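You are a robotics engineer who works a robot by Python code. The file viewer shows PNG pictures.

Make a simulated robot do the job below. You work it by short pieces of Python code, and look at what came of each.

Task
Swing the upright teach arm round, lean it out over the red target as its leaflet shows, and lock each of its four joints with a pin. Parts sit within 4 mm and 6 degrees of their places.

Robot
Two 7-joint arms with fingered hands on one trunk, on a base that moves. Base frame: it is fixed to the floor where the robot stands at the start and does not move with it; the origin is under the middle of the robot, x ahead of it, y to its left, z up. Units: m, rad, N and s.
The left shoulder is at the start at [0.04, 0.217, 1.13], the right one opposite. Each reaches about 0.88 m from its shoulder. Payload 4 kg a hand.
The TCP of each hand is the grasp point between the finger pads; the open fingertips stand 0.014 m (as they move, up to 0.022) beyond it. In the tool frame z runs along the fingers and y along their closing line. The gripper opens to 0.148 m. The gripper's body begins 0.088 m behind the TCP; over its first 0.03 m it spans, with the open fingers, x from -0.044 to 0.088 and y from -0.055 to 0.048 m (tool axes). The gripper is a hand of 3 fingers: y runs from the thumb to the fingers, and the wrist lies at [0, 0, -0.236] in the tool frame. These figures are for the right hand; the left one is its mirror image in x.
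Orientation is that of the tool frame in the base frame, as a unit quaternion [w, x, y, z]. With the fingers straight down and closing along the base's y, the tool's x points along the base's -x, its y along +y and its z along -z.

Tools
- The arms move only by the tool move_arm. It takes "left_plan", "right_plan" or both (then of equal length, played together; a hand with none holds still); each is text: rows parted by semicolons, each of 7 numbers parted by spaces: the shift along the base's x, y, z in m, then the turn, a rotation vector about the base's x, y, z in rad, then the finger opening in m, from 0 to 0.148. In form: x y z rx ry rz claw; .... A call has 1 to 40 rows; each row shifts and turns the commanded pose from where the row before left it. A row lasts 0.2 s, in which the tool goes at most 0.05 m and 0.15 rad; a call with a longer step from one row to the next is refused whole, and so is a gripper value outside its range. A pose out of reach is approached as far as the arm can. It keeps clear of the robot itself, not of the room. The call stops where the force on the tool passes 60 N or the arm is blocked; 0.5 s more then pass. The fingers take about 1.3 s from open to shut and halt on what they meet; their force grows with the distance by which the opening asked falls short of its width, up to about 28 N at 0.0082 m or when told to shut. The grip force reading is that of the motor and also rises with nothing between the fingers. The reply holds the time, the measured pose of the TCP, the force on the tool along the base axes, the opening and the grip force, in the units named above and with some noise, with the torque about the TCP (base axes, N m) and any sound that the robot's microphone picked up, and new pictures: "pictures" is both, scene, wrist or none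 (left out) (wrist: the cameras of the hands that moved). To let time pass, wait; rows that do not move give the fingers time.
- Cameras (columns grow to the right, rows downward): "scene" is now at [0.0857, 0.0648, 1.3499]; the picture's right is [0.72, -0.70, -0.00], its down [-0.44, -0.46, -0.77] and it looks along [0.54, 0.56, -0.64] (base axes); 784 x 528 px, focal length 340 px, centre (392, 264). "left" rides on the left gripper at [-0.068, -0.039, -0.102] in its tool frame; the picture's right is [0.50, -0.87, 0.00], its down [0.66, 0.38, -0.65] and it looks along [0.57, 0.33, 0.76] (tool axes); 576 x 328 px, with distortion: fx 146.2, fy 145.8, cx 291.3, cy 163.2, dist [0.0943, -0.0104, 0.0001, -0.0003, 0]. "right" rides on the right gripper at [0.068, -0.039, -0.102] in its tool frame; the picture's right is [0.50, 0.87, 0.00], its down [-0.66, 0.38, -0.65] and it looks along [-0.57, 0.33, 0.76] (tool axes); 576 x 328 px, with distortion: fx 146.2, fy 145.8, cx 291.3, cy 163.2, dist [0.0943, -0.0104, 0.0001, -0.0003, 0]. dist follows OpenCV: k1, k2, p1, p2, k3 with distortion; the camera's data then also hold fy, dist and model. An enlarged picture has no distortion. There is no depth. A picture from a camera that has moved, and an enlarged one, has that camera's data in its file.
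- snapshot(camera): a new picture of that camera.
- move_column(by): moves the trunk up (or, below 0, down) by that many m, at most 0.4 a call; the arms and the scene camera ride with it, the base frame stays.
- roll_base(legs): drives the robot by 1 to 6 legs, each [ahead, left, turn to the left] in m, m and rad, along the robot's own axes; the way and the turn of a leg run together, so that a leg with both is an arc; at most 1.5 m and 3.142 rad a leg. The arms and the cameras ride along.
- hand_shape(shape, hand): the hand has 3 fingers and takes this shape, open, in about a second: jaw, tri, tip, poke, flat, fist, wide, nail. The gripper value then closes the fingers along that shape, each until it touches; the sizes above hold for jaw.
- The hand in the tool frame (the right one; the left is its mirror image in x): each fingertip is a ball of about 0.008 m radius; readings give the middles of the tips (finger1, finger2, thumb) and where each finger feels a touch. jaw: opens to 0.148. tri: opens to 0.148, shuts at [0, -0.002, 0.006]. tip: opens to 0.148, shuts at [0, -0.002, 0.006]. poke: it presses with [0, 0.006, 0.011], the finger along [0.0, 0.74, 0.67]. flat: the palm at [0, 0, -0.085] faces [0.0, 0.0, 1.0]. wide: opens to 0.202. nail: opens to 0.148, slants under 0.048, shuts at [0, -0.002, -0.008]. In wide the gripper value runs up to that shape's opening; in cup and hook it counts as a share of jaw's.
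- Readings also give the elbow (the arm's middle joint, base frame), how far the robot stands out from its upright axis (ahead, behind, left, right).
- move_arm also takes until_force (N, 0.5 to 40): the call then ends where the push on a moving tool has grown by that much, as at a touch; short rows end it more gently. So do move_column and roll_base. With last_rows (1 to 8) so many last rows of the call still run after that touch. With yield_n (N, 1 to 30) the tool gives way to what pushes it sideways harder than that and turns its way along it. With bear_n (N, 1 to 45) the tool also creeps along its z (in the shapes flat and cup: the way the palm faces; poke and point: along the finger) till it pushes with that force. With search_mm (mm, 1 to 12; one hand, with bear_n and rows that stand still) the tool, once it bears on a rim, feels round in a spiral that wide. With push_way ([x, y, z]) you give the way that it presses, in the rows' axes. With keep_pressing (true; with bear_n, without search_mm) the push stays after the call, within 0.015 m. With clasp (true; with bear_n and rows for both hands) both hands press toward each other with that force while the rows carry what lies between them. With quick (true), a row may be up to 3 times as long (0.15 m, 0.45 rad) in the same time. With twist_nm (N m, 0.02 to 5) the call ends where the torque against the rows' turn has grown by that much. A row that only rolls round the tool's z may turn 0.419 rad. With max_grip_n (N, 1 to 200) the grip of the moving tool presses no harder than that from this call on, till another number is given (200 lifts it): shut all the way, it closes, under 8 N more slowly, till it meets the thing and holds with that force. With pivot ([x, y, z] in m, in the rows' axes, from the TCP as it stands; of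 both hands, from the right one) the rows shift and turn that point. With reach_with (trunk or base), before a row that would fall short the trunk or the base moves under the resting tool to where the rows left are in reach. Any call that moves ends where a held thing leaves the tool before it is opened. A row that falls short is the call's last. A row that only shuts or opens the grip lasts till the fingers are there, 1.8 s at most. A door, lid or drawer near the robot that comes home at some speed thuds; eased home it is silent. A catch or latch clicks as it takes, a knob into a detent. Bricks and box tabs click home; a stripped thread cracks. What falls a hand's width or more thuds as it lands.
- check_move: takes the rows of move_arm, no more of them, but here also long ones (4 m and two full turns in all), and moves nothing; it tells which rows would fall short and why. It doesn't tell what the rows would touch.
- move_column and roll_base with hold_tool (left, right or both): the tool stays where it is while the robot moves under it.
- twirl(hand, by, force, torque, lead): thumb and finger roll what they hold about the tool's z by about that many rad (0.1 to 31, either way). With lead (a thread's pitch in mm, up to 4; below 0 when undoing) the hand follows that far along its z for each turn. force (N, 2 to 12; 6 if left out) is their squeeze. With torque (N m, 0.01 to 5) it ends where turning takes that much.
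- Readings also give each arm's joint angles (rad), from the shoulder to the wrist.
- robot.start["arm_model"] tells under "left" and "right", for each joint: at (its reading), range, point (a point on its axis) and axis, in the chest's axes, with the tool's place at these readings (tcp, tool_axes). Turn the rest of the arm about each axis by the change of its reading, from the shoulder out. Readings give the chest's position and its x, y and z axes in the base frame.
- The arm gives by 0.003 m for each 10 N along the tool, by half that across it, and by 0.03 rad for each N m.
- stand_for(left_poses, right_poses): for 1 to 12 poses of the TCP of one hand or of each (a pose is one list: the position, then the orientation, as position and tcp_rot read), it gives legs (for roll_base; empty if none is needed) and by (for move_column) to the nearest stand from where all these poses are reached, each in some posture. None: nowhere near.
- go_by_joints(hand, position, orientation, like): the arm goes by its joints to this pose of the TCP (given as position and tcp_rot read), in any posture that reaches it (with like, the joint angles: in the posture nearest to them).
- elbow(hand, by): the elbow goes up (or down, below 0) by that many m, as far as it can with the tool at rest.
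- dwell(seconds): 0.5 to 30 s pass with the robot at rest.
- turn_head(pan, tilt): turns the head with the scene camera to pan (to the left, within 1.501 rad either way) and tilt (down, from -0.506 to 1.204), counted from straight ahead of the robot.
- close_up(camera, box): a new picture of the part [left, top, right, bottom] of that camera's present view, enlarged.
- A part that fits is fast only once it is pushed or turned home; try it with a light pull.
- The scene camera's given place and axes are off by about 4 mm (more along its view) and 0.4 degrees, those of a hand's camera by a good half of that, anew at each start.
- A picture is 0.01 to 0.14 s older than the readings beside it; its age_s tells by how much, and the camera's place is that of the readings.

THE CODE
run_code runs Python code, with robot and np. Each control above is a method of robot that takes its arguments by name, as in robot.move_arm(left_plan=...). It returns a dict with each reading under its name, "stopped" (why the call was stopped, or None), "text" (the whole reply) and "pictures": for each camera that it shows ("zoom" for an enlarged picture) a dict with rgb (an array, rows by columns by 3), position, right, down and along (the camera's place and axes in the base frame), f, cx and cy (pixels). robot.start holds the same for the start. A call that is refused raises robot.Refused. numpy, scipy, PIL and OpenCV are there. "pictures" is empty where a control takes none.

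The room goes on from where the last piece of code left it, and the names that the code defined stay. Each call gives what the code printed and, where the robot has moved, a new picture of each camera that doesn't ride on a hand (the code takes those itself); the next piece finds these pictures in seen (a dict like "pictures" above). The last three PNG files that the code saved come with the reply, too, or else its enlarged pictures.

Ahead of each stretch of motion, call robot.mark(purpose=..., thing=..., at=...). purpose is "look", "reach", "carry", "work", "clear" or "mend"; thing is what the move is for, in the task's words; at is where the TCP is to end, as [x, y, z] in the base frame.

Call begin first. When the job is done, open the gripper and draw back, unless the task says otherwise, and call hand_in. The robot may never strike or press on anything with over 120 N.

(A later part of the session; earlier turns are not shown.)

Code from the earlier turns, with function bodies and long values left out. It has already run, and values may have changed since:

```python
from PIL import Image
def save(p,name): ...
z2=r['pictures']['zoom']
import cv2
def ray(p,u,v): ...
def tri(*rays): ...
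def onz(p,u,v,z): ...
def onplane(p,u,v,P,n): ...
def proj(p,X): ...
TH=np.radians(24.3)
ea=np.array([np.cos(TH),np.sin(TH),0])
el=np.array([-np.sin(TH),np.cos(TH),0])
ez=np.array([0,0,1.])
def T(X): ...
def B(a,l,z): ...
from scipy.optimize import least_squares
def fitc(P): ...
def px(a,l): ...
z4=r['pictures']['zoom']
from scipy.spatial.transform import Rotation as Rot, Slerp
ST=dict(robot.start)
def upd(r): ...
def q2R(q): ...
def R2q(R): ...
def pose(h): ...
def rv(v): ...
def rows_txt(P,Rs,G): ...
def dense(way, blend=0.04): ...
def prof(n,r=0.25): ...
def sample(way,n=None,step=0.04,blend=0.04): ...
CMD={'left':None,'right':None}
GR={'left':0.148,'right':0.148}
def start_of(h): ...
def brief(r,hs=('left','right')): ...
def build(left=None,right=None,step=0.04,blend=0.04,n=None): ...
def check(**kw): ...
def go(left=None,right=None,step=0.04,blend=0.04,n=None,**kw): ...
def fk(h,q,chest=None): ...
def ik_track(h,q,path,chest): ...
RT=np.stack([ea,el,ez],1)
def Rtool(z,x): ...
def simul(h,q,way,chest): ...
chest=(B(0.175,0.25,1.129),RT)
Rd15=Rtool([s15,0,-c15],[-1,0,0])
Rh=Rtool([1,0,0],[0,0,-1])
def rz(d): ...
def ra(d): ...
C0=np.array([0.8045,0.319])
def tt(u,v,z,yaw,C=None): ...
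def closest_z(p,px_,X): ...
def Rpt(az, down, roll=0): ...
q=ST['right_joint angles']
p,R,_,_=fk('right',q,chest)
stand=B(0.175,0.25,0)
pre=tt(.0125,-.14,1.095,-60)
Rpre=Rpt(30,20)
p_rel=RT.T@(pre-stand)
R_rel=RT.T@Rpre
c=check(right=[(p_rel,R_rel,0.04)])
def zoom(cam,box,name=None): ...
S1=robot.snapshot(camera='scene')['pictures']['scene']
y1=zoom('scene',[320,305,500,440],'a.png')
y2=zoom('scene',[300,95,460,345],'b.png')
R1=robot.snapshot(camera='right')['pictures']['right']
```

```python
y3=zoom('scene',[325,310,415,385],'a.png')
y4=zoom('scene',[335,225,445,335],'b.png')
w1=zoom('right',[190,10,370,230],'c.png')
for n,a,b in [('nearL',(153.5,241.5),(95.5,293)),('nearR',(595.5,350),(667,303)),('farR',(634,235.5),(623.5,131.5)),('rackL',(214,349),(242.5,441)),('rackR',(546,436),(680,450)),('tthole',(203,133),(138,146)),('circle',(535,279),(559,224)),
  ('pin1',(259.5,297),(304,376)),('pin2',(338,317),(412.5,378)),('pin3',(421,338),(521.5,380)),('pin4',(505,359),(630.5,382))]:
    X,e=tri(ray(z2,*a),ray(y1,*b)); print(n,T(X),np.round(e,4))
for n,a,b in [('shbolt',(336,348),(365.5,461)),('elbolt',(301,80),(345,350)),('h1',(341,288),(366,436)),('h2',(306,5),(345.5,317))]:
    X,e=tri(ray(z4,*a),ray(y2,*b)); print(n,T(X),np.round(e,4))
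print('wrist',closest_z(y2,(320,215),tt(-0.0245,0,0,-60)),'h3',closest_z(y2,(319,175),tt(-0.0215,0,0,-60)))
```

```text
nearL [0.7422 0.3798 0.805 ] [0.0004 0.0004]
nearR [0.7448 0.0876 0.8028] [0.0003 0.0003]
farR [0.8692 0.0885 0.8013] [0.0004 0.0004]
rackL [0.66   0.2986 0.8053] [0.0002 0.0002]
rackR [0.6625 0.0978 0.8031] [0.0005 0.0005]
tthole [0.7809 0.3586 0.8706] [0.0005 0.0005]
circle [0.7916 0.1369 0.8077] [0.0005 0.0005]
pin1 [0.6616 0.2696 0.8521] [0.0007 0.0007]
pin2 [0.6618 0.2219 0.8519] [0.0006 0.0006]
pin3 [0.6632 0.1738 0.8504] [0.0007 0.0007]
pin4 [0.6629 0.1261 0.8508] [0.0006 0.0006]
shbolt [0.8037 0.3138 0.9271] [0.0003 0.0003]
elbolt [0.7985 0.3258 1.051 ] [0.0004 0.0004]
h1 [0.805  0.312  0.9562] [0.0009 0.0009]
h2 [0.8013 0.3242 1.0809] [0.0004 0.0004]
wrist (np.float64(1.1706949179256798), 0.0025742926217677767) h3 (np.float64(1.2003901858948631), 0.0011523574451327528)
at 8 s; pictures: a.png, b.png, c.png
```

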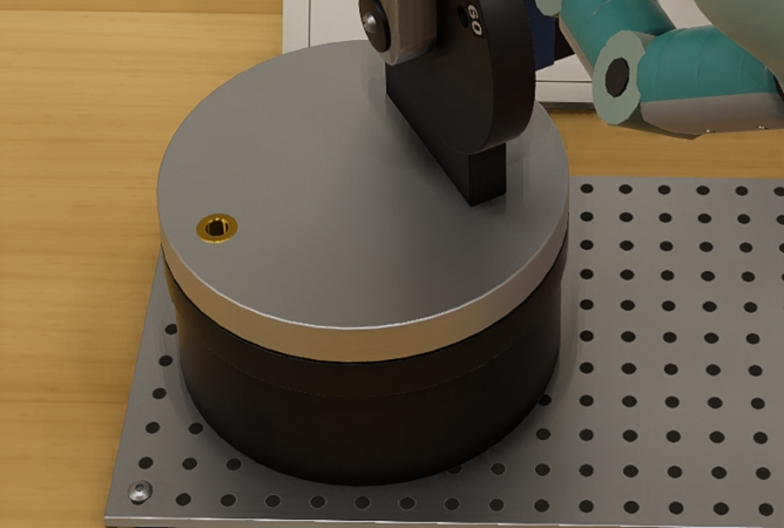

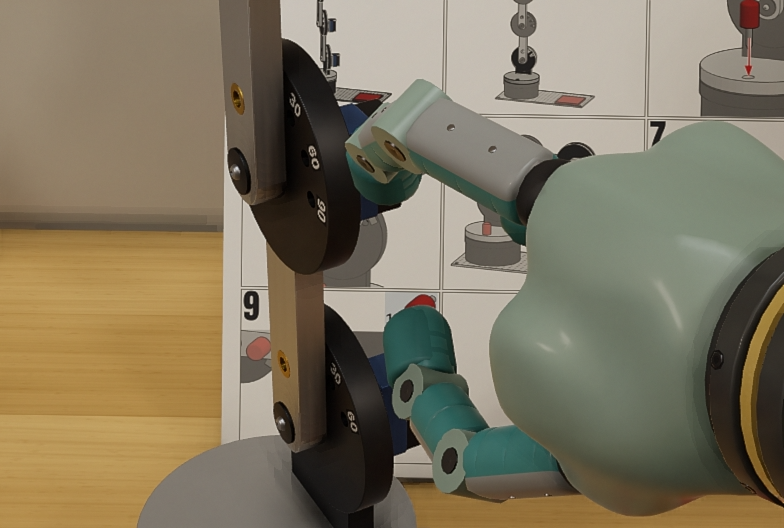

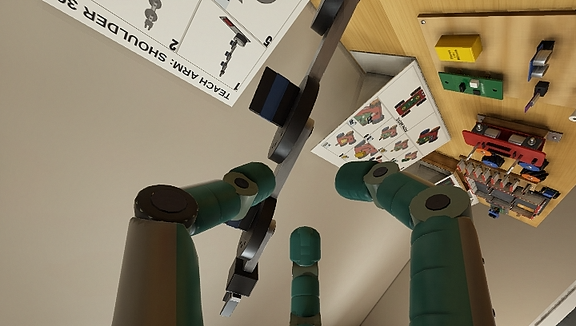

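```python
M=dict(C=np.array([0.8037,0.3187]),psi=0.0,zt=0.8705,zs=0.9262,L1=0.125,L2=0.12)
def frames(M,yaw,j):
    # returns for links 0..3: origin (base frame), axes (u back, v left, w up along link)
    Rz=rz(yaw+M['psi'])@RT; o=B(*M['C'],M['zs']); out=[(o,Rz)]; ang=0
    for i,L in enumerate([0,M['L1'],M['L2']]):
        o=o+out[-1][1][:,2]*L; ang+=j[i]
        out.append((o,Rz@rv([np.radians(ang),0,0])))
    return out
def LP(F,i,u,v,w): return F[i][0]+F[i][1]@np.array([u,v,w],float)
def circ(c,e1,e2,r,n=40): t=np.linspace(0,2*np.pi,n+1); return c+r*(np.outer(np.cos(t),e1)+np.outer(np.sin(t),e2))
UF=[0.0205,0.0065,-0.0075,-0.0215]
def model_lines(M,yaw,j):
    F=frames(M,yaw,j); Ls=[]
    Ls.append(circ(B(*M['C'],M['zt']),ea,el,0.06)); Ls.append(circ(LP(F,0,-0.046,0,M['zt']-M['zs']),ea,el,0.0055))
    for i,L in enumerate([0,M['L1'],M['L2']]):
        for du in (0,0.012): Ls.append(circ(LP(F,i,UF[i]+du,0,L),F[i][1][:,1],F[i][1][:,2],0.044))
    for i in (1,2,3):
        Ls.append(circ(LP(F,i,UF[i],0,0.03),F[i][1][:,1],F[i][1][:,2],0.0055,16)); Ls.append(circ(LP(F,i,UF[i],0,0),F[i][1][:,1],F[i][1][:,2],0.008,16))
        L=[0,M['L1'],M['L2'],0.055][i]
        for s in (-1,1): Ls.append(np.array([LP(F,i,UF[i],s*0.013,-0.01),LP(F,i,UF[i],s*0.013,L)]))
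    return Ls
def overlay(p,Ls,name,sc=1,col=(0,255,0),pts=None):
    im=np.ascontiguousarray(p['rgb']).astype(np.uint8)
    if sc!=1: im=cv2.resize(im,None,fx=sc,fy=sc,interpolation=cv2.INTER_CUBIC)
    for L in Ls:
        if ((L-p['position'])@p['along']).min()<0.01: continue
        uv=(proj(p,L)+0.5)*sc-0.5
        if np.abs(uv).max()>2e4: continue
        cv2.polylines(im,[np.round(uv*16).astype(np.int32)],False,col,1,cv2.LINE_AA,4)
    if pts is not None:
        for u,v in (proj(p,pts)+0.5)*sc-0.5: cv2.drawMarker(im,(int(round(u)),int(round(v))),(255,255,0),cv2.MARKER_CROSS,9,1)
    Image.fromarray(im).save(name)
def tips(h='right'):
    p,R=pose(h); return p+np.array(ST[h+'_fingertips'])@R.T
Ls=model_lines(M,-60,[0,0,0])
overlay(y2,Ls,'a.png',1.5,pts=tips()); overlay(y4,Ls,'b.png',1.5,pts=tips()); overlay(w1,Ls,'c.png',2,pts=tips())
```

```text
at 8 s; pictures: a.png, b.png, c.png
```

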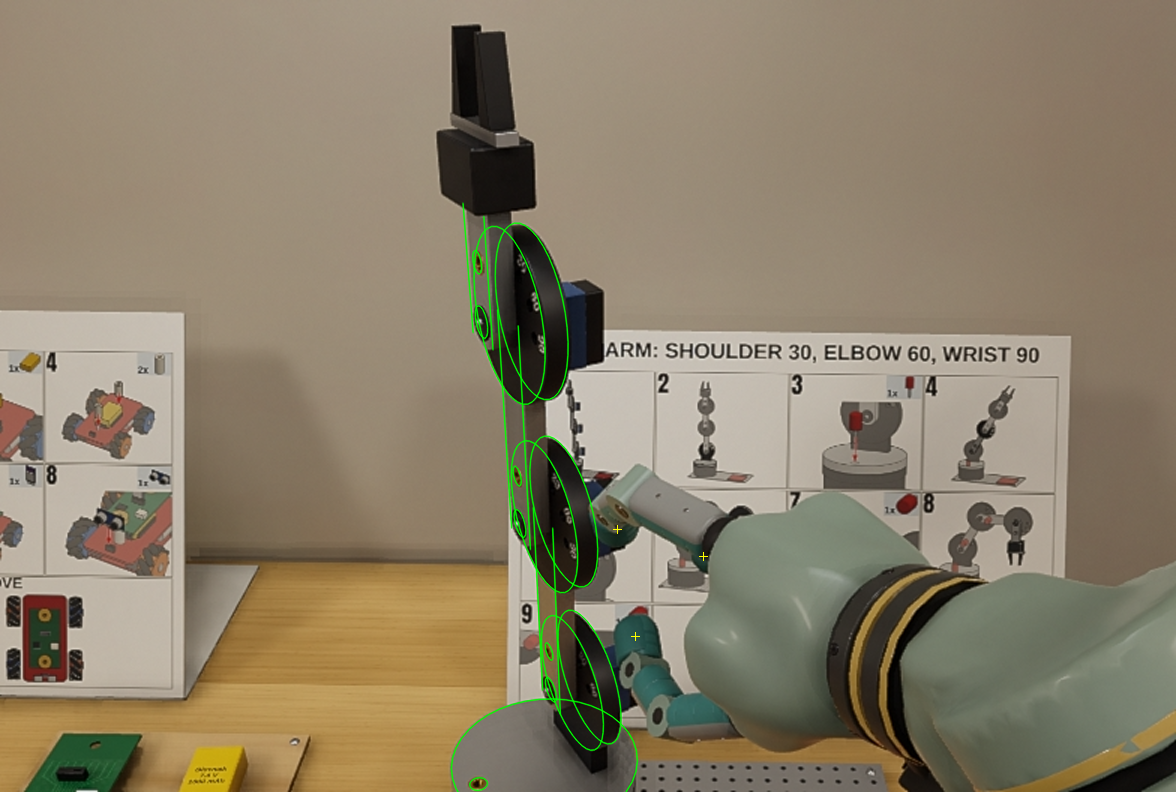

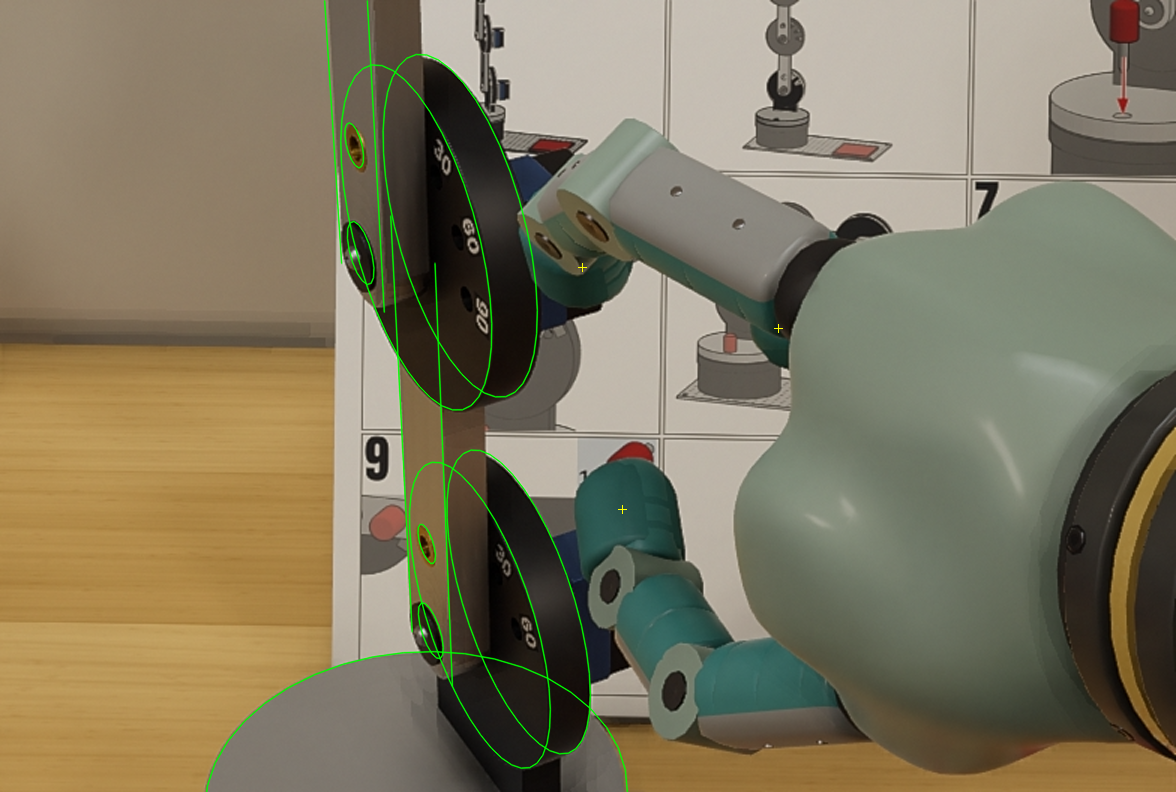

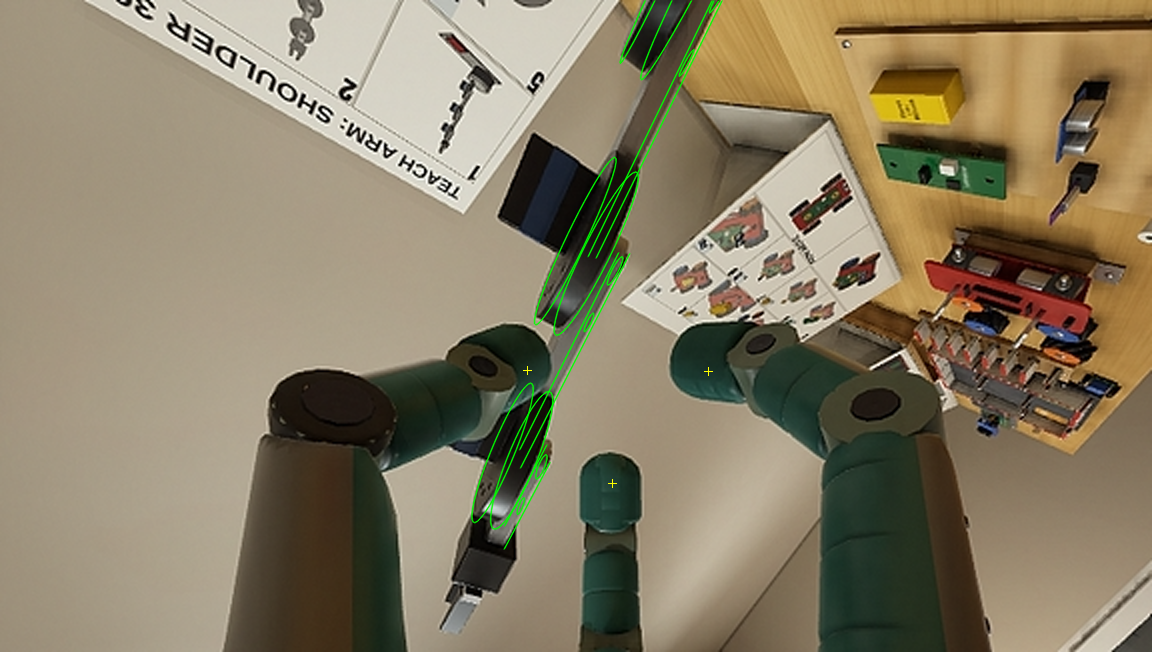

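```python
def swing_pose(yaw):
    R=Rpt(90+yaw+M['psi'],20); F=frames(M,yaw,[0,0,0])
    G=LP(F,1,0.0078,-0.0335,M['L1']+0.010)
    return G-0.005*R[:,2],R
pg,Rg=swing_pose(-60)
way=[(pg-0.045*Rg[:,2],Rg,0.04),(pg,Rg,0.04)]
c=check(right=way+[(*swing_pose(y),0.04) for y in range(-55,1,5)])
robot.mark(purpose='reach',thing='teach arm',at=[float(x) for x in pg])
r=go(right=way,step=0.02)
w=zoom('right',[210,70,370,230]); overlay(w,model_lines(M,-60,[0,0,0]),'a.png',2,pts=tips()); 
y=zoom('scene',[335,225,425,300]); overlay(y,[],'b.png',1,pts=tips())
```

```text
every row is in reach
right fingertips at the last pose, as now bent (base frame): [[0.612, 0.581, 1.04], [0.606, 0.596, 1.085], [0.647, 0.607, 1.062]]
t 10.3 stopped: None
right T [0.7724 0.2943 1.0652] z [ 0.8098  0.4746 -0.3449] x [-0.2958 -0.1775 -0.9386] F [ 0.7  0.5 -0.3] M [-0.02 -0.02 -0.02] open 0.0409 grip 0.1
   q [1.422, 0.452, -1.318, 2.063, 0.857, -1.433, 0.002] elbow [ 0.5594 -0.092   1.0864]
  | right joints allow a turn about the tool's z of: [3.665, -4.189]
at 10 s; pictures: scene, a.png, b.png
```

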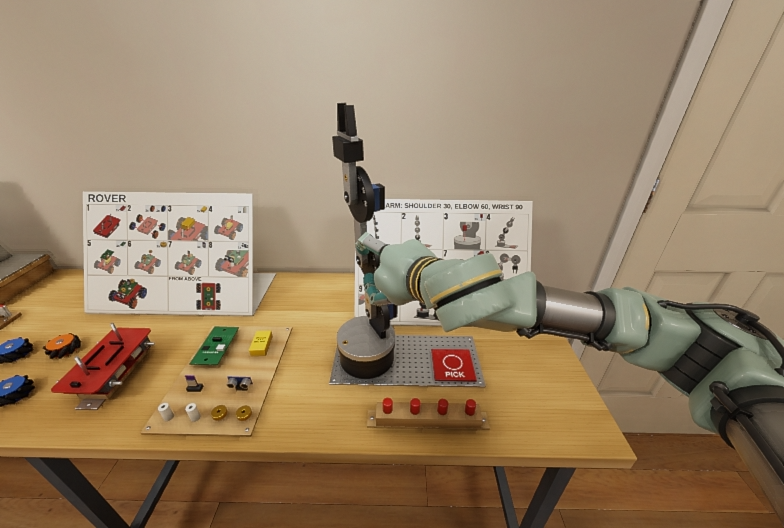

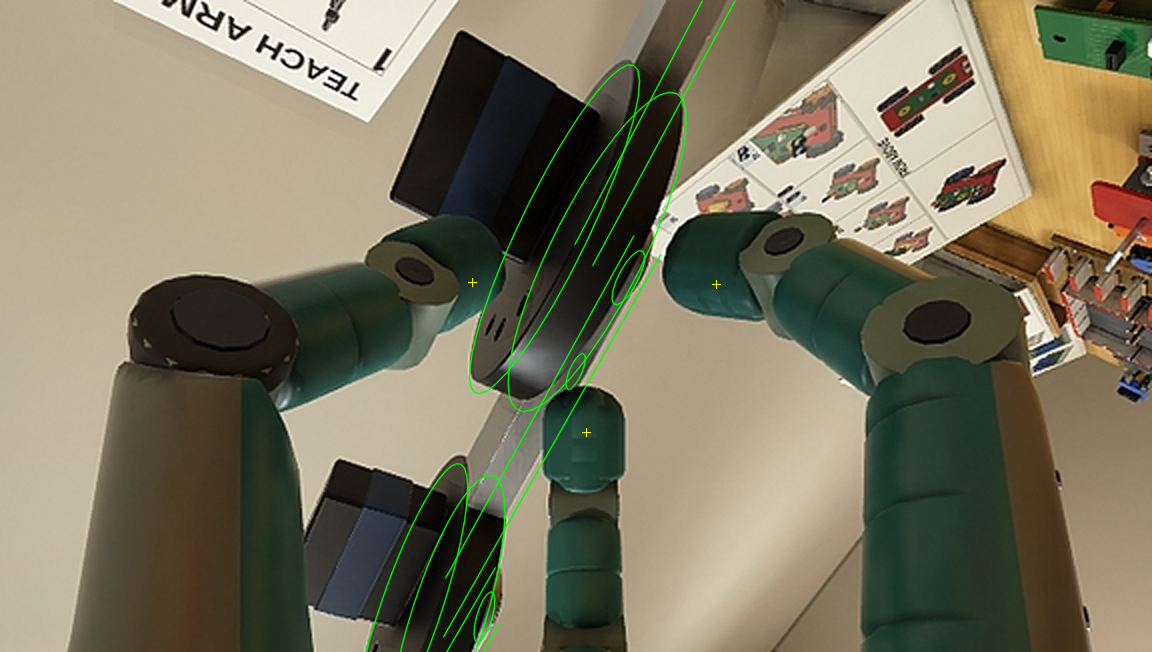

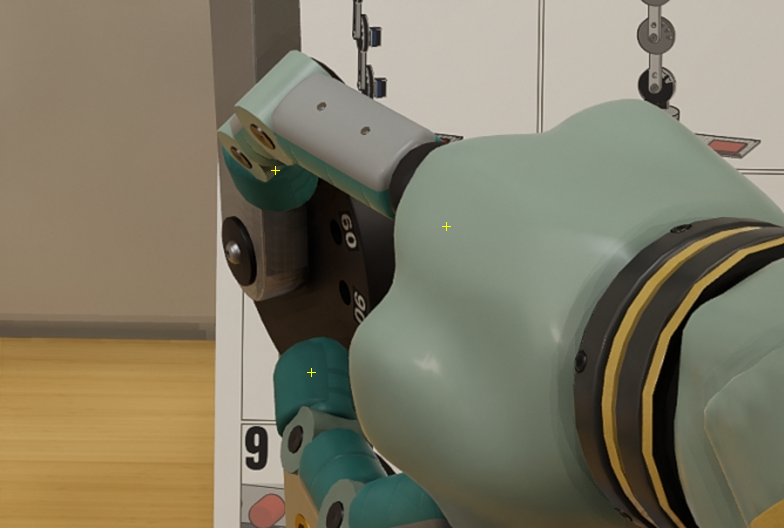

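```python
def grip(g,h='right',**kw):
    r=upd(robot.move_arm(**{h+'_plan':'0 0 0 0 0 0 %.4f'%g},**kw)); GR[h]=g; brief(r,(h,)); print(ST[h+'_fingertips']); return r
robot.mark(purpose='work',thing='teach arm',at=[float(x) for x in swing_pose(0)[0]])
r=grip(0.0,max_grip_n=12)
print(r['text'])
```

```text
t 12.2 stopped: None
right T [0.7717 0.2949 1.0629] z [ 0.8098  0.4746 -0.3449] x [-0.2958 -0.1775 -0.9386] F [-1.4  0.8  0.5] M [0.   0.01 0.02] open 0.0144 grip 7.1
   q [1.421, 0.452, -1.318, 2.061, 0.857, -1.433, 0.002] elbow [ 0.5597 -0.0914  1.0854]
  | left_mean force: [-0.05, 0.02, 0.15]
  | right_mean force: [-0.07, -0.03, 0.01]
  | right_touch: [[0.008, -0.0001, 0.0068], -, [-0.0007, -0.0132, 0.0067]]
  | right joints allow a turn about the tool's z of: [3.665, -4.189]
[[0.0081, 0.0056, 0.0068], [-0.0125, 0.0069, 0.0055], [0.0003, -0.0205, 0.0057]]
time_s: 12.2
left_position: [-0.0535, 0.9006, 1.1279]
left_tcp_rot: [0.0, -0.221, 0.975, -0.001]
left_wrist_force: [0.3, 0.7, 0.5]
left_mean force: [-0.05, 0.02, 0.15]
left_wrist_torque: [0.01, 0.01, -0.03]
left_opening: 0.1478
left_gripper_force: 0.1
left_shape: jaw
left_fingertips: [[-0.0706, 0.0411, 0.0061], [0.0709, 0.0409, 0.0052], [0.0001, -0.0828, 0.0059]]
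left_joint angles: [2.089, 0.353, 1.077, 1.784, 0.284, 2.147, 1.665]
left_elbow: [0.1848, 0.7686, 1.3053]
right_position: [0.582, 0.5863, 1.0629]
right_tcp_rot: [0.509, -0.378, 0.728, 0.262]
right_wrist_force: [-1.6, 0.2, 0.5]
right_mean force: [-0.07, -0.03, 0.01]
right_wrist_torque: [0.0, 0.01, 0.02]
right_opening: 0.0144
right_gripper_force: 7.1
right_shape: jaw
right_fingertips: [[0.0081, 0.0056, 0.0068], [-0.0125, 0.0069, 0.0055], [0.0003, -0.0205, 0.0057]]
right_touch: [[0.008, -0.0001, 0.0068], -, [-0.0007, -0.0132, 0.0067]]
right_joint angles: [1.421, 0.452, -1.318, 2.061, 0.857, -1.433, 0.002]
right_elbow: [0.5477, 0.147, 1.0854]
right joints allow a turn about the tool's z of: [3.665, -4.189]
trunk travel left (down, up): [-0.299, 0.207]
robot x, y, heading: [0.0525, 0.3016, 0.443]
stands out: [0.629, 0.276, 0.642, 0.415]
chest position: [0.0568, 0.3007, 1.1267]
chest axes: [[0.9017, 0.4323, -0.0039], [-0.4323, 0.9017, -0.0015], [0.0029, 0.003, 1.0]]
head pan, tilt: [0.0, 0.55]
at 12 s; pictures: scene
```

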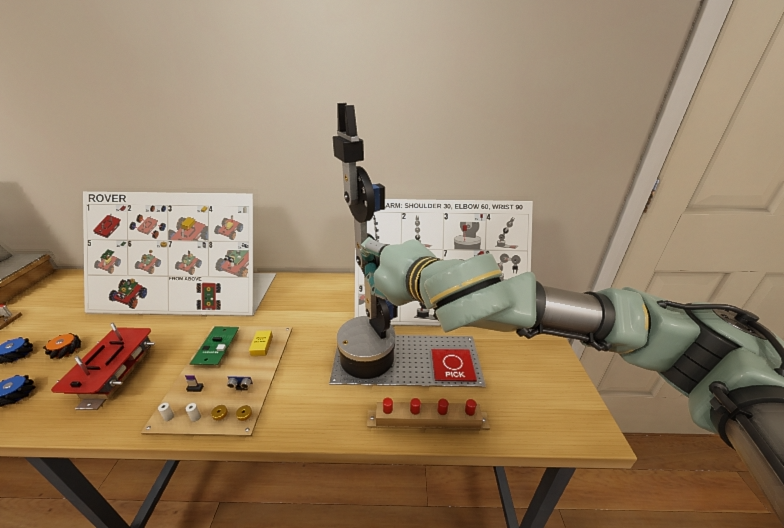

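```python
way=[(*swing_pose(y),0.0) for y in range(-57,-2,3)]
r=go(right=way,n=14,blend=0,until_force=20)
print(ST['right_fingertips'])
y=zoom('scene',[325,310,415,385]); overlay(y,model_lines(M,-3,[0,0,0]),'a.png',1.5); ya=y
y=zoom('scene',[300,95,460,345]); overlay(y,model_lines(M,-3,[0,0,0]),'b.png',1.5,pts=tips()); yb=y
```

```text
t 15.7 stopped: None
right T [0.8065 0.282  1.0641] z [ 0.0454  0.9367 -0.3471] x [-0.0146 -0.3468 -0.9378] F [-11.1  -0.7  -0.5] M [-0.03  0.03  0.03] open 0.0143 grip 12.3
   q [1.4, 0.421, -1.115, 1.129, 2.566, -1.244, -2.238] elbow [ 0.5626 -0.0827  1.0801]
  | right_touch: [[0.0024, 0.0038, 0.0055], [-0.0034, 0.004, 0.0038], [0.0005, -0.0115, 0.0053]]
  | right joints allow a turn about the tool's z of: [5.411, -1.047]
[[0.0046, 0.0077, 0.0047], [-0.0074, 0.0086, 0.0044], [-0.0005, -0.0162, 0.0032]]
at 16 s; pictures: scene, a.png, b.png
```

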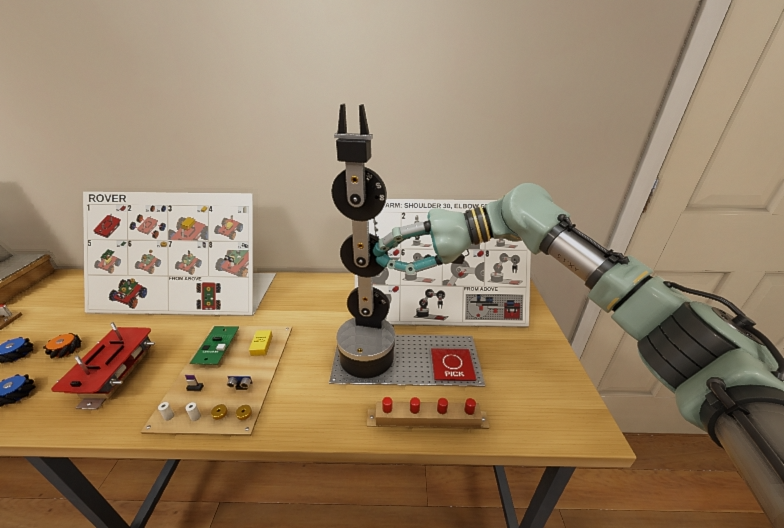

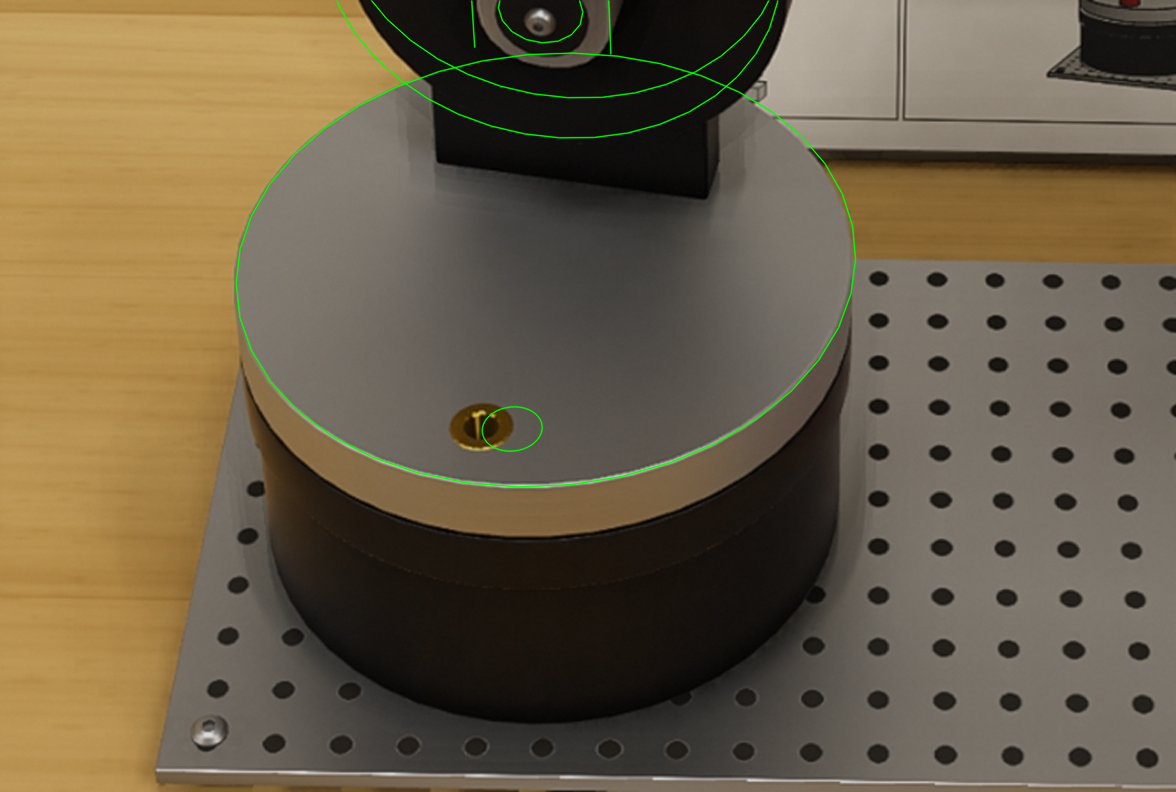

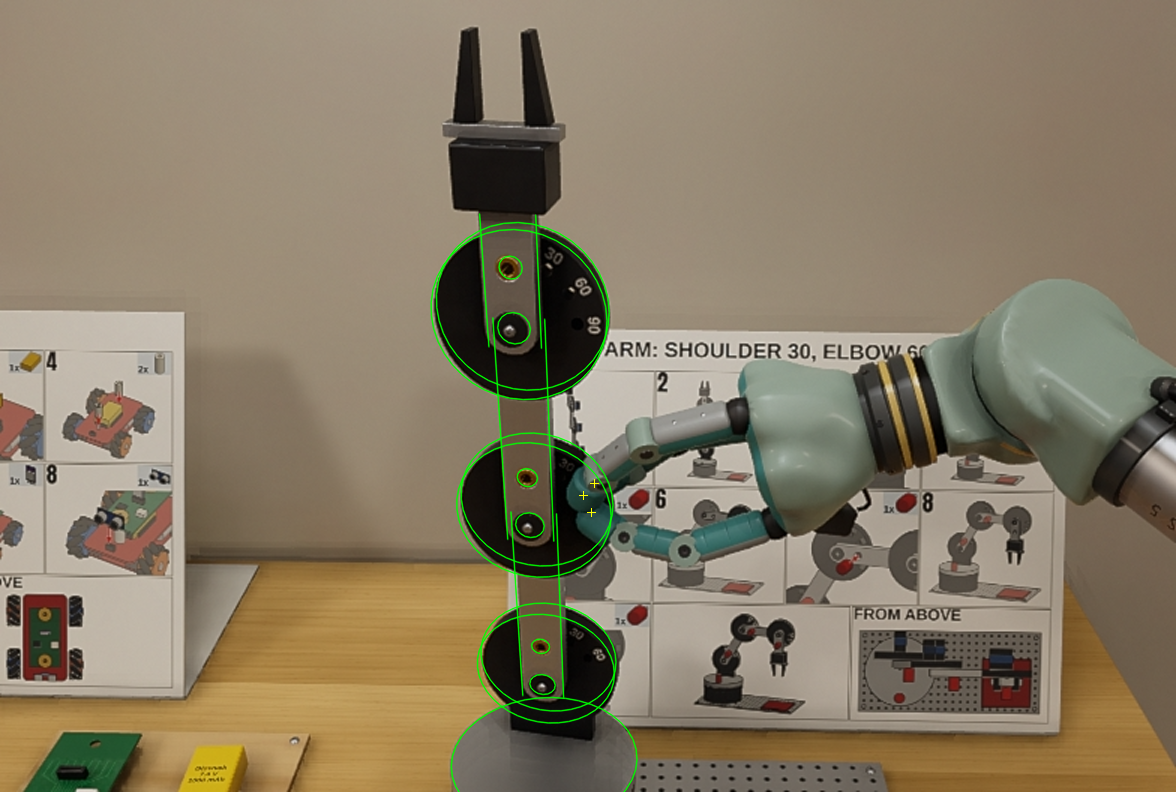

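```python
from scipy import ndimage as ndi
def blobs(p,zp=0.803):
    g=np.asarray(p['rgb']).astype(float); gr=g.mean(2)
    bg=ndi.grey_closing(gr,size=(21,21)); dd=(bg-gr)/np.maximum(bg,1)
    sat=ndi.grey_closing(g[...,0],size=(21,21))-ndi.grey_closing(g[...,2],size=(21,21))
    lab,n=ndi.label((dd>0.35)&(bg>55)&(sat<35)); out=[]
    for i,s in enumerate(ndi.find_objects(lab)):
        m=lab[s]==i+1; A=m.sum(); h,w=m.shape
        if A<20 or A>400 or A/(h*w)<0.65 or w/h>1.9 or w/h<0.9: continue
        wt=dd[s]*m; yy,xx=np.mgrid[s]; u=(wt*xx).sum()/wt.sum(); v=(wt*yy).sum()/wt.sum()
        X=T(onz(p,u,v,zp))
        if 0.735<X[0]<0.875 and 0.075<X[1]<0.39: out.append((u,v,X[0],X[1],A))
    return np.array(out)
g1=zoom('scene',[325,320,495,400],'a.png')
for p in (g1,y1,z2):
    b=blobs(p); print(len(b), np.percentile(b[:,4],[10,50,90]))
b=blobs(g1); print(np.sort(b[:,2]).round(4)); print(np.sort(b[:,3]).round(4))
```

```text
122 [42.  51.5 61. ]
115 [29. 36. 43.]
35 [20. 21. 22.]
[0.7413 0.7415 0.7415 0.7415 0.7415 0.7416 0.7417 0.7417 0.7417 0.7418
 0.7418 0.7418 0.7419 0.7419 0.7419 0.742  0.742  0.742  0.742  0.742
 0.7421 0.7421 0.7541 0.7541 0.7541 0.7543 0.7544 0.7545 0.7545 0.7545
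 0.7546 0.7546 0.7547 0.755  0.7669 0.767  0.7673 0.7673 0.7674 0.7674
 0.7675 0.7675 0.7675 0.7679 0.7798 0.7802 0.7802 0.7803 0.7803 0.7803
 0.7804 0.7807 0.7925 0.7928 0.7929 0.7929 0.793  0.793  0.793  0.7933
 0.8055 0.8055 0.8056 0.8056 0.8056 0.8057 0.806  0.8184 0.8184 0.8184
 0.8184 0.8185 0.8185 0.8188 0.8313 0.8313 0.8313 0.8313 0.8313 0.8314
 0.8316 0.8439 0.8439 0.8439 0.844  0.844  0.844  0.844  0.8441 0.8441
 0.8441 0.8442 0.8442 0.8442 0.8443 0.8565 0.8565 0.8566 0.8566 0.8567
 0.8567 0.8567 0.8567 0.8568 0.8568 0.8568 0.8568 0.8569 0.8569 0.8694
 0.8694 0.8694 0.8695 0.8695 0.8695 0.8695 0.8696 0.8696 0.8696 0.8697
 0.8697 0.8697]
[0.0881 0.0881 0.0883 0.0883 0.0884 0.0886 0.0887 0.0888 0.0889 0.1006
 0.1014 0.1016 0.1016 0.1133 0.1142 0.1142 0.1144 0.1259 0.1267 0.1269
 0.127  0.1387 0.1396 0.1397 0.1398 0.1513 0.1523 0.1524 0.1525 0.1641
 0.165  0.1651 0.1652 0.1769 0.1777 0.1778 0.1779 0.1896 0.1896 0.1898
 0.1899 0.19   0.1901 0.1902 0.1903 0.1904 0.1906 0.1906 0.2023 0.2024
 0.2025 0.2026 0.2027 0.2028 0.2029 0.203  0.2031 0.2032 0.2033 0.215
 0.2151 0.2152 0.2153 0.2154 0.2155 0.2156 0.2158 0.2159 0.216  0.216
 0.2277 0.2278 0.2279 0.228  0.2281 0.2283 0.2284 0.2285 0.2286 0.2287
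 0.2288 0.2404 0.2406 0.2406 0.2407 0.2409 0.241  0.241  0.2412 0.2413
 0.2414 0.2415 0.2532 0.2532 0.2533 0.2535 0.2536 0.2537 0.2538 0.254
 0.254  0.2542 0.2543 0.2659 0.266  0.2661 0.2786 0.2788 0.2914 0.3041
 0.3169 0.3295 0.3424 0.3551 0.3553 0.368  0.368  0.3681 0.3808 0.3809
 0.381  0.3811]
at 16 s; pictures: a.png
```

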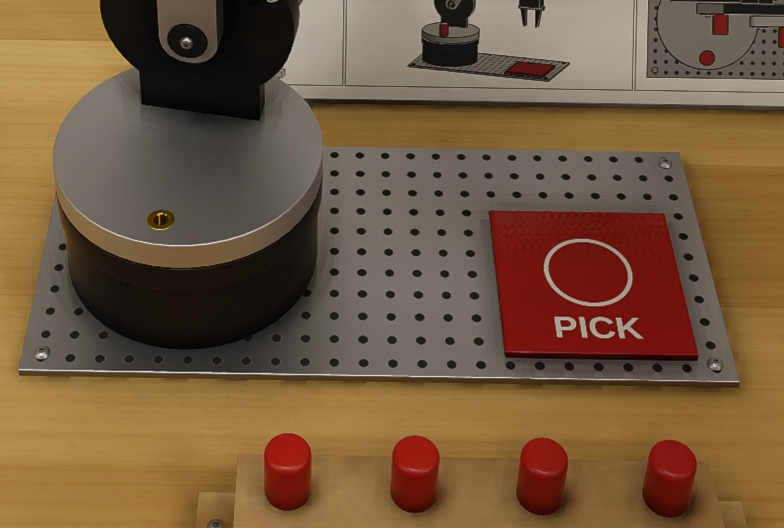

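```python
def bilin(im,uv): return np.stack([ndi.map_coordinates(im[...,c].astype(float),[uv[...,1],uv[...,0]],order=1,mode='nearest') for c in range(3)],-1)
def edge_pts(p,curve,rng=5,thr=4):
    # strongest colour step across a projected 3D curve
    uv=proj(p,curve); t=np.gradient(uv,axis=0); t/=np.linalg.norm(t,axis=1)[:,None]; nr=np.c_[-t[:,1],t[:,0]]
    im=ndi.gaussian_filter(np.asarray(p['rgb']).astype(float),(0.8,0.8,0)); s=np.arange(-rng,rng+.01,.25); out=[]
    H_,W_=im.shape[:2]
    for a,b in zip(uv,nr):
        if not(3<a[0]<W_-4 and 3<a[1]<H_-4): continue
        pr=bilin(im,a+np.outer(s,b)); g=np.linalg.norm(np.gradient(pr,axis=0),axis=1)*4; k=g.argmax()
        if g[k]>thr and 1<k<len(s)-2:
            w=np.maximum(g-0.6*g[k],0)*(np.abs(s-s[k])<2); out.append(a+b*(w@s)/w.sum())
    return np.array(out)
def fit_circle_plane(p,c,e1,e2,r,rng=5,thr=4,arc=None,fixr=False,it=3,n=90):
    c=np.array(c,float); nn=np.cross(e1,e2)
    for k in range(it):
        t=np.linspace(0,2*np.pi,n) if arc is None else np.radians(np.linspace(*arc,n))
        E=edge_pts(p,c+r*(np.outer(np.cos(t),e1)+np.outer(np.sin(t),e2)),rng if k==0 else max(2.5,rng/2),thr)
        X=np.array([onplane(p,*e,c,nn) for e in E])-c; P=np.c_[X@e1,X@e2]
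        s=least_squares(lambda q:np.hypot(P[:,0]-q[0],P[:,1]-q[1])-(r if fixr else q[2]),[0,0,r],loss='cauchy',f_scale=0.0002,x_scale=.001)
        c=c+s.x[0]*e1+s.x[1]*e2; r=s.x[2]
    return c,r,float(np.median(np.abs(s.fun))),E
def brass(p,X,rad=0.009):
    # centre of the brass bush near X (pixels)
    uv=proj(p,X)[0]; k=rad*p['f']/((X-p['position'])@p['along'])
    im=np.asarray(p['rgb']).astype(float); yy,xx=np.mgrid[:im.shape[0],:im.shape[1]]
    sat=(im[...,0]-im[...,2])/np.maximum(im[...,0],20)
    m=(sat>0.55)&(np.hypot(xx-uv[0],yy-uv[1])<k)&(im[...,0]>35)
    m=ndi.binary_closing(m,iterations=2); lab,n=ndi.label(m); i=np.argmax(ndi.sum(m,lab,range(1,n+1)))+1
    hull=cv2.convexHull(np.c_[xx[lab==i],yy[lab==i]].astype(np.int32)); mm=cv2.moments(hull)
    return np.array([mm['m10']/mm['m00'],mm['m01']/mm['m00']]),np.sqrt(mm['m00']/np.pi)/k*rad
def tt_angle(p,yaw0):
    c,r,e,E=fit_circle_plane(p,B(*M['C'],M['zt']),ea,el,0.06,rng=5,arc=(60,300))
    uv,rb=brass(p,tt(-0.046,0,M['zt'],yaw0,M['C']),0.012); h=onz(p,*uv,M['zt'])
    h2,r2,e2,_=fit_circle_plane(p,h,ea,el,0.0058,rng=4)
    d=T(c-h); d2=T(c-h2)
    print('centre',T(c),round(r,4),round(e,5),'bush',T(h),T(h2),round(r2,4),'r',np.hypot(*d[:2]).round(4),'yaw',np.degrees(np.arctan2(d[1],d[0])).round(2),np.degrees(np.arctan2(d2[1],d2[0])).round(2))
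    return c,h2
tt_angle(y3,-60); tt_angle(ya,-10); tt_angle(g1,-10)
A_=T(onz(ya,437/1.5,161/1.5,M['zt']));B_=T(onz(ya,707/1.5,198/1.5,M['zt'])); print(A_,B_,np.degrees(np.arctan2(-(A_-B_)[0],(A_-B_)[1])))
b=blobs(g1); ij=np.round((b[:,2:4]-[0.742,0.0885])/0.01273); Aff=np.linalg.lstsq(np.c_[ij,np.ones(len(ij))],b[:,2:4],rcond=None)[0]; print(Aff*1000,np.degrees([Aff[0,1]/Aff[0,0],-Aff[1,0]/Aff[1,1]]))
```

```text
centre [0.8033 0.3192 0.8705] 0.0599 9e-05 bush [0.7804 0.3589 0.8705] [0.7806 0.3589 0.8705] 0.0057 r 0.0459 yaw -60.04 -60.24
centre [0.8035 0.3193 0.8705] 0.0598 0.00016 bush [0.7582 0.3268 0.8705] [0.7585 0.3268 0.8705] 0.0056 r 0.0459 yaw -9.39 -9.48
centre [0.804  0.3194 0.8705] 0.0598 0.00016 bush [0.7584 0.3269 0.8705] [0.7587 0.3269 0.8705] 0.0055 r 0.0462 yaw -9.31 -9.41
[0.8297 0.3431 0.8705] [0.8202 0.2883 0.8705] -9.837941848709628
[[ 12.7583   0.1057]
 [ -0.0327  12.7259]
 [742.2016  87.7911]] [0.4748 0.1473]
at 16 s; pictures: none, as the robot has not moved
```

```python
M['C']=np.array([0.8035,0.3192])
Mtmp=dict(M); M['C']=np.array([0.8037,0.3187])
way=[(*swing_pose(y),0.0) for y in (0,3,5.8)]
M['C']=Mtmp['C']
r=go(right=way,n=5,blend=0,until_force=20)
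print(ST['right_fingertips'])
ya=zoom('scene',[325,310,415,385],'a.png'); tt_angle(ya,-1)
```

```text
t 17.4 stopped: None
right T [0.8121 0.2819 1.0637] z [-0.1041  0.9354 -0.3381] x [ 0.0377 -0.336  -0.9411] F [-10.7  -2.3   0.1] M [0.01 0.02 0.05] open 0.0124 grip 12.4
   q [1.414, 0.257, -0.962, 0.771, 2.69, -1.655, -2.285] elbow [ 0.5747 -0.0257  1.0845]
  | right_touch: [[0.0024, 0.0043, 0.0054], [-0.0052, 0.0037, 0.0039], [-0.0003, -0.0111, 0.0055]]
  | right joints allow a turn about the tool's z of: [5.411, -0.873]
[[0.0052, 0.0078, 0.006], [-0.0068, 0.0076, 0.005], [-0.0001, -0.0163, 0.0053]]
centre [0.8032 0.3193 0.8705] 0.0598 9e-05 bush [0.7575 0.3186 0.8705] [0.7577 0.3187 0.8705] 0.0056 r 0.0458 yaw 0.81 0.77
at 17 s; pictures: scene, a.png
```

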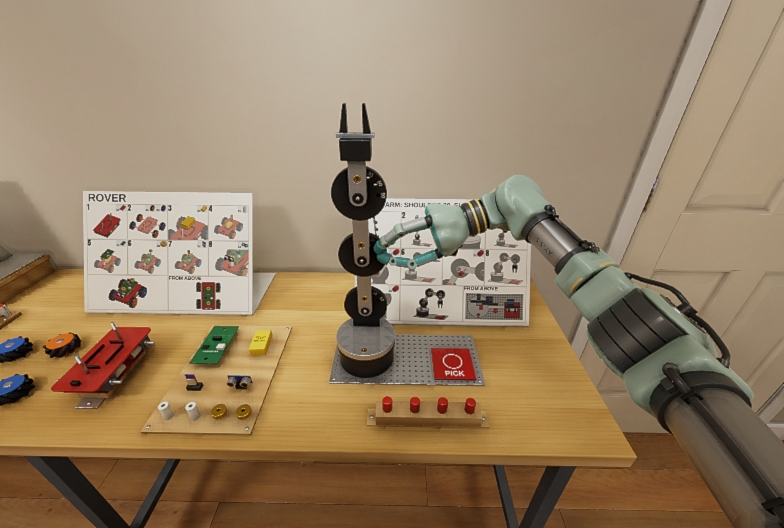

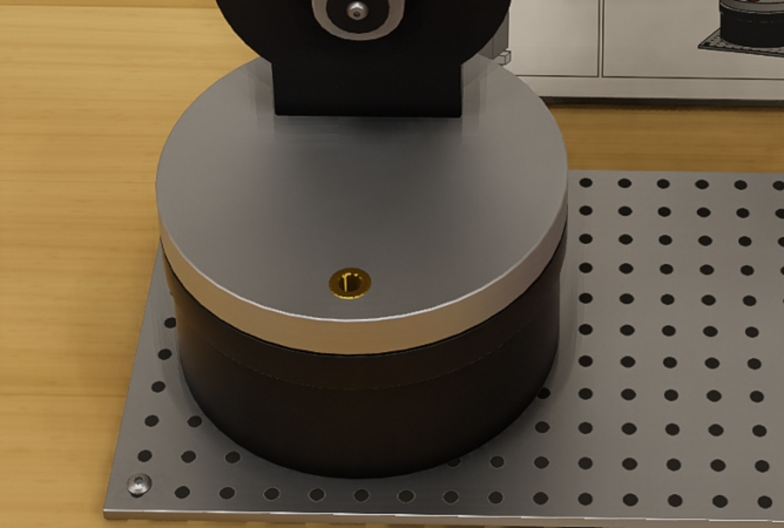

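```python
def line_angle(p,P0,P1,z,rng=6):
    E=edge_pts(p,np.linspace(P0,P1,40),rng); X=T(np.array([onz(p,*e,z) for e in E]))
    s=least_squares(lambda q:X[:,0]-q[0]-q[1]*(X[:,1]-X[:,1].mean()),[X[:,0].mean(),0],loss='cauchy',f_scale=.0002,x_scale=[.001,.01]); return s.x[0],-np.degrees(s.x[1])
for k in range(2):
    ya=zoom('scene',[325,310,415,385]); tt_angle(ya,0)
    print('support',line_angle(ya,tt(.0205,.025,M['zt'],0),tt(.0205,-.025,M['zt'],0),M['zt']))
    g=zoom('scene',[325,320,495,400]); b=blobs(g); ij=np.round((b[:,2:4]-[0.742,0.0885])/0.01273)
    for row in (0,9,10):
        m=ij[:,0]==row; print('row',row,m.sum(),-np.degrees(np.polyfit(b[m,3],b[m,2],1)[0]))
    for col in (8,10,12,13):
        m=ij[:,1]==col; print('col',col,m.sum(),np.degrees(np.polyfit(b[m,2],b[m,3],1)[0]))
```

```text
centre [0.8032 0.3193 0.8705] 0.0598 9e-05 bush [0.7575 0.3186 0.8705] [0.7577 0.3187 0.8705] 0.0056 r 0.0458 yaw 0.81 0.76
support (np.float64(0.8246873734728537), np.float64(0.3768718094007166))
row 0 21 0.29672302386148847
row 9 14 0.1317339057230929
row 10 13 0.1019882433093252
col 8 11 0.49690381031102343
col 10 11 0.47652352593638836
col 12 11 0.49919882598953313
col 13 11 0.505672863826637
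centre [0.8032 0.3193 0.8705] 0.0598 9e-05 bush [0.7575 0.3186 0.8705] [0.7577 0.3187 0.8705] 0.0056 r 0.0458 yaw 0.81 0.76
support (np.float64(0.8246834362429725), np.float64(0.37520509441753264))
row 0 21 0.30324723043526564
row 9 14 0.1328741903706104
row 10 13 0.10019493587255134
col 8 11 0.5093546581261937
col 10 11 0.4784381664124999
col 12 11 0.49759344094265723
col 13 11 0.5058821710115725
at 17 s; pictures: 046_zoom.png, 047_zoom.png, 048_zoom.png
```

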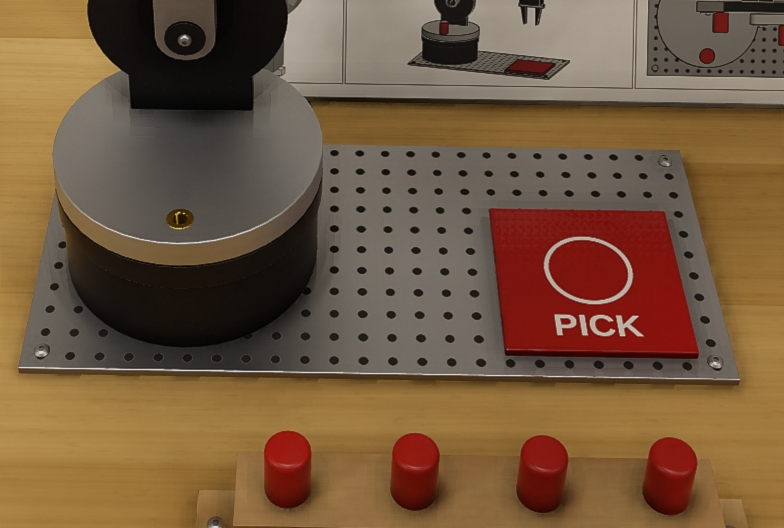

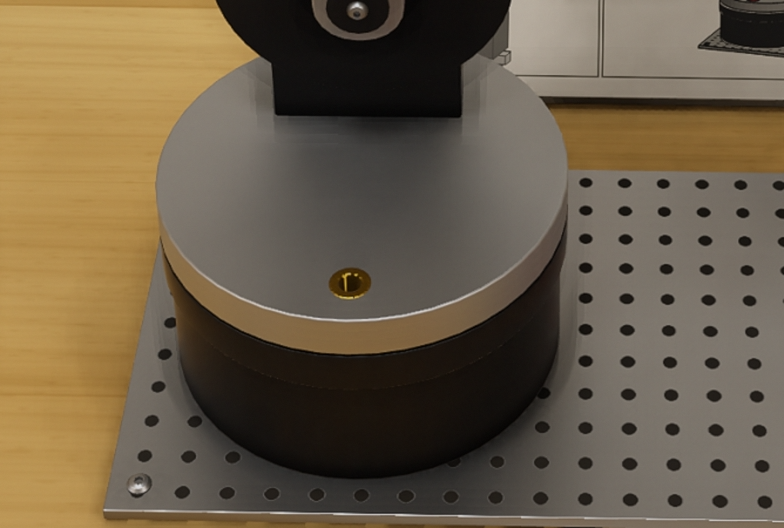

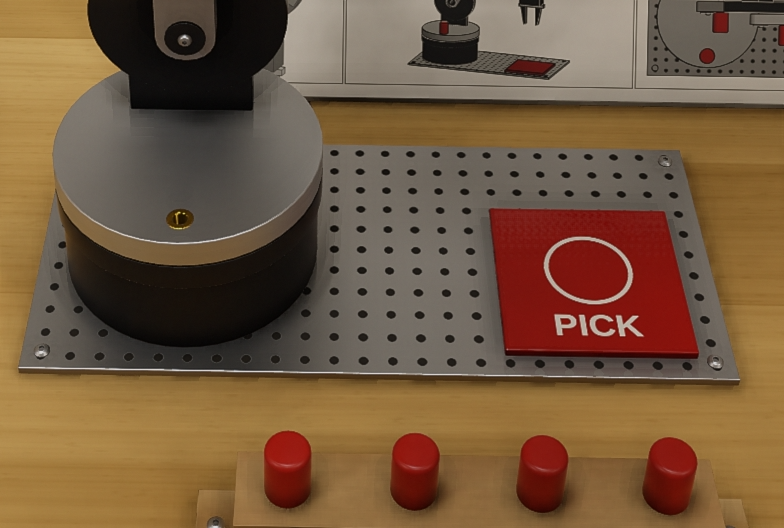

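```python
def Rdown(xaz,tilt): return rv(-el*np.radians(tilt))@Rtool([0,0,-1],[np.cos(np.radians(xaz)),np.sin(np.radians(xaz)),0])
PIN=[np.array([0.6617,0.2696]),np.array([0.662,0.2219]),np.array([0.6625,0.1738]),np.array([0.6628,0.126])]
Rp1=Rdown(240,12)
pp1=B(*PIN[0],0.844)-0.006*Rp1[:,2]
p0,R0_=swing_pose(1.5)
w_rel=[(p0,R0_,0.04)]
w_go=[(p0-0.05*R0_[:,2],R0_,0.04),(B(0.70,0.235,0.99),rv(Rot.from_matrix(Rp1@R0_.T).as_rotvec()*0.7)@R0_,0.04),(pp1+0.05*ez,Rp1,0.04)]
c=check(right=w_rel+w_go)
robot.mark(purpose='clear',thing='teach arm',at=[float(x) for x in w_go[0][0]])
r=go(right=w_rel,n=4)
ya=zoom('scene',[325,310,415,385]); tt_angle(ya,0)
print(ST['right_fingertips'],r.get('right_touch'))
if 'every row is in reach' in c['text'] and ST['right_opening']>0.034:
    robot.mark(purpose='reach',thing='pin',at=[float(x) for x in pp1])
    r=go(right=w_go,step=0.035)
    ya=zoom('scene',[325,310,415,385]); 
    R2=robot.snapshot(camera='right')['pictures']['right']; 
    w2=zoom('right',[200,70,380,200]); overlay(w2,[circ(B(*P_,0.852),ea,el,0.009) for P_ in PIN],'a.png',2,pts=tips()); overlay(R2,[],'b.png',2)
```

```text
every row is in reach
right fingertips at the last pose, as now bent (base frame): [[0.484, 0.515, 0.893], [0.484, 0.527, 0.896], [0.507, 0.517, 0.899]]
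t 19.4 stopped: None
right T [0.8123 0.2821 1.0635] z [-0.0234  0.9398 -0.3408] x [ 0.0105 -0.3406 -0.9401] F [ 0.1  0.2 -0.2] M [0.03 0.03 0.04] open 0.0421 grip 0.1
   q [1.349, 0.307, -0.878, 0.967, 2.513, -1.525, -2.182] elbow [ 0.5691 -0.0452  1.0643]
  | right joints allow a turn about the tool's z of: [5.411, -1.047]
centre [0.8038 0.3193 0.8705] 0.0597 0.00015 bush [0.7575 0.3181 0.8705] [0.7577 0.3181 0.8705] 0.0056 r 0.0463 yaw 1.43 1.4
[[0.026, 0.0147, 0.0057], [-0.0266, 0.0139, 0.0053], [0.0002, -0.0278, 0.0065]] None
t 23.5 stopped: None
right T [0.6611 0.2708 0.9006] z [ 0.2094  0.0043 -0.9778] x [-0.4922 -0.8636 -0.1092] F [-0.1  0.4  0.3] M [-0.01  0.02  0.03] open 0.0409 grip 0.1
   q [1.709, 0.218, -1.731, 1.787, 1.976, -1.698, -0.492] elbow [ 0.5778 -0.0073  1.1746]
  | right joints allow a turn about the tool's z of: [4.189, -2.967]
at 24 s; pictures: scene, a.png, b.png
```

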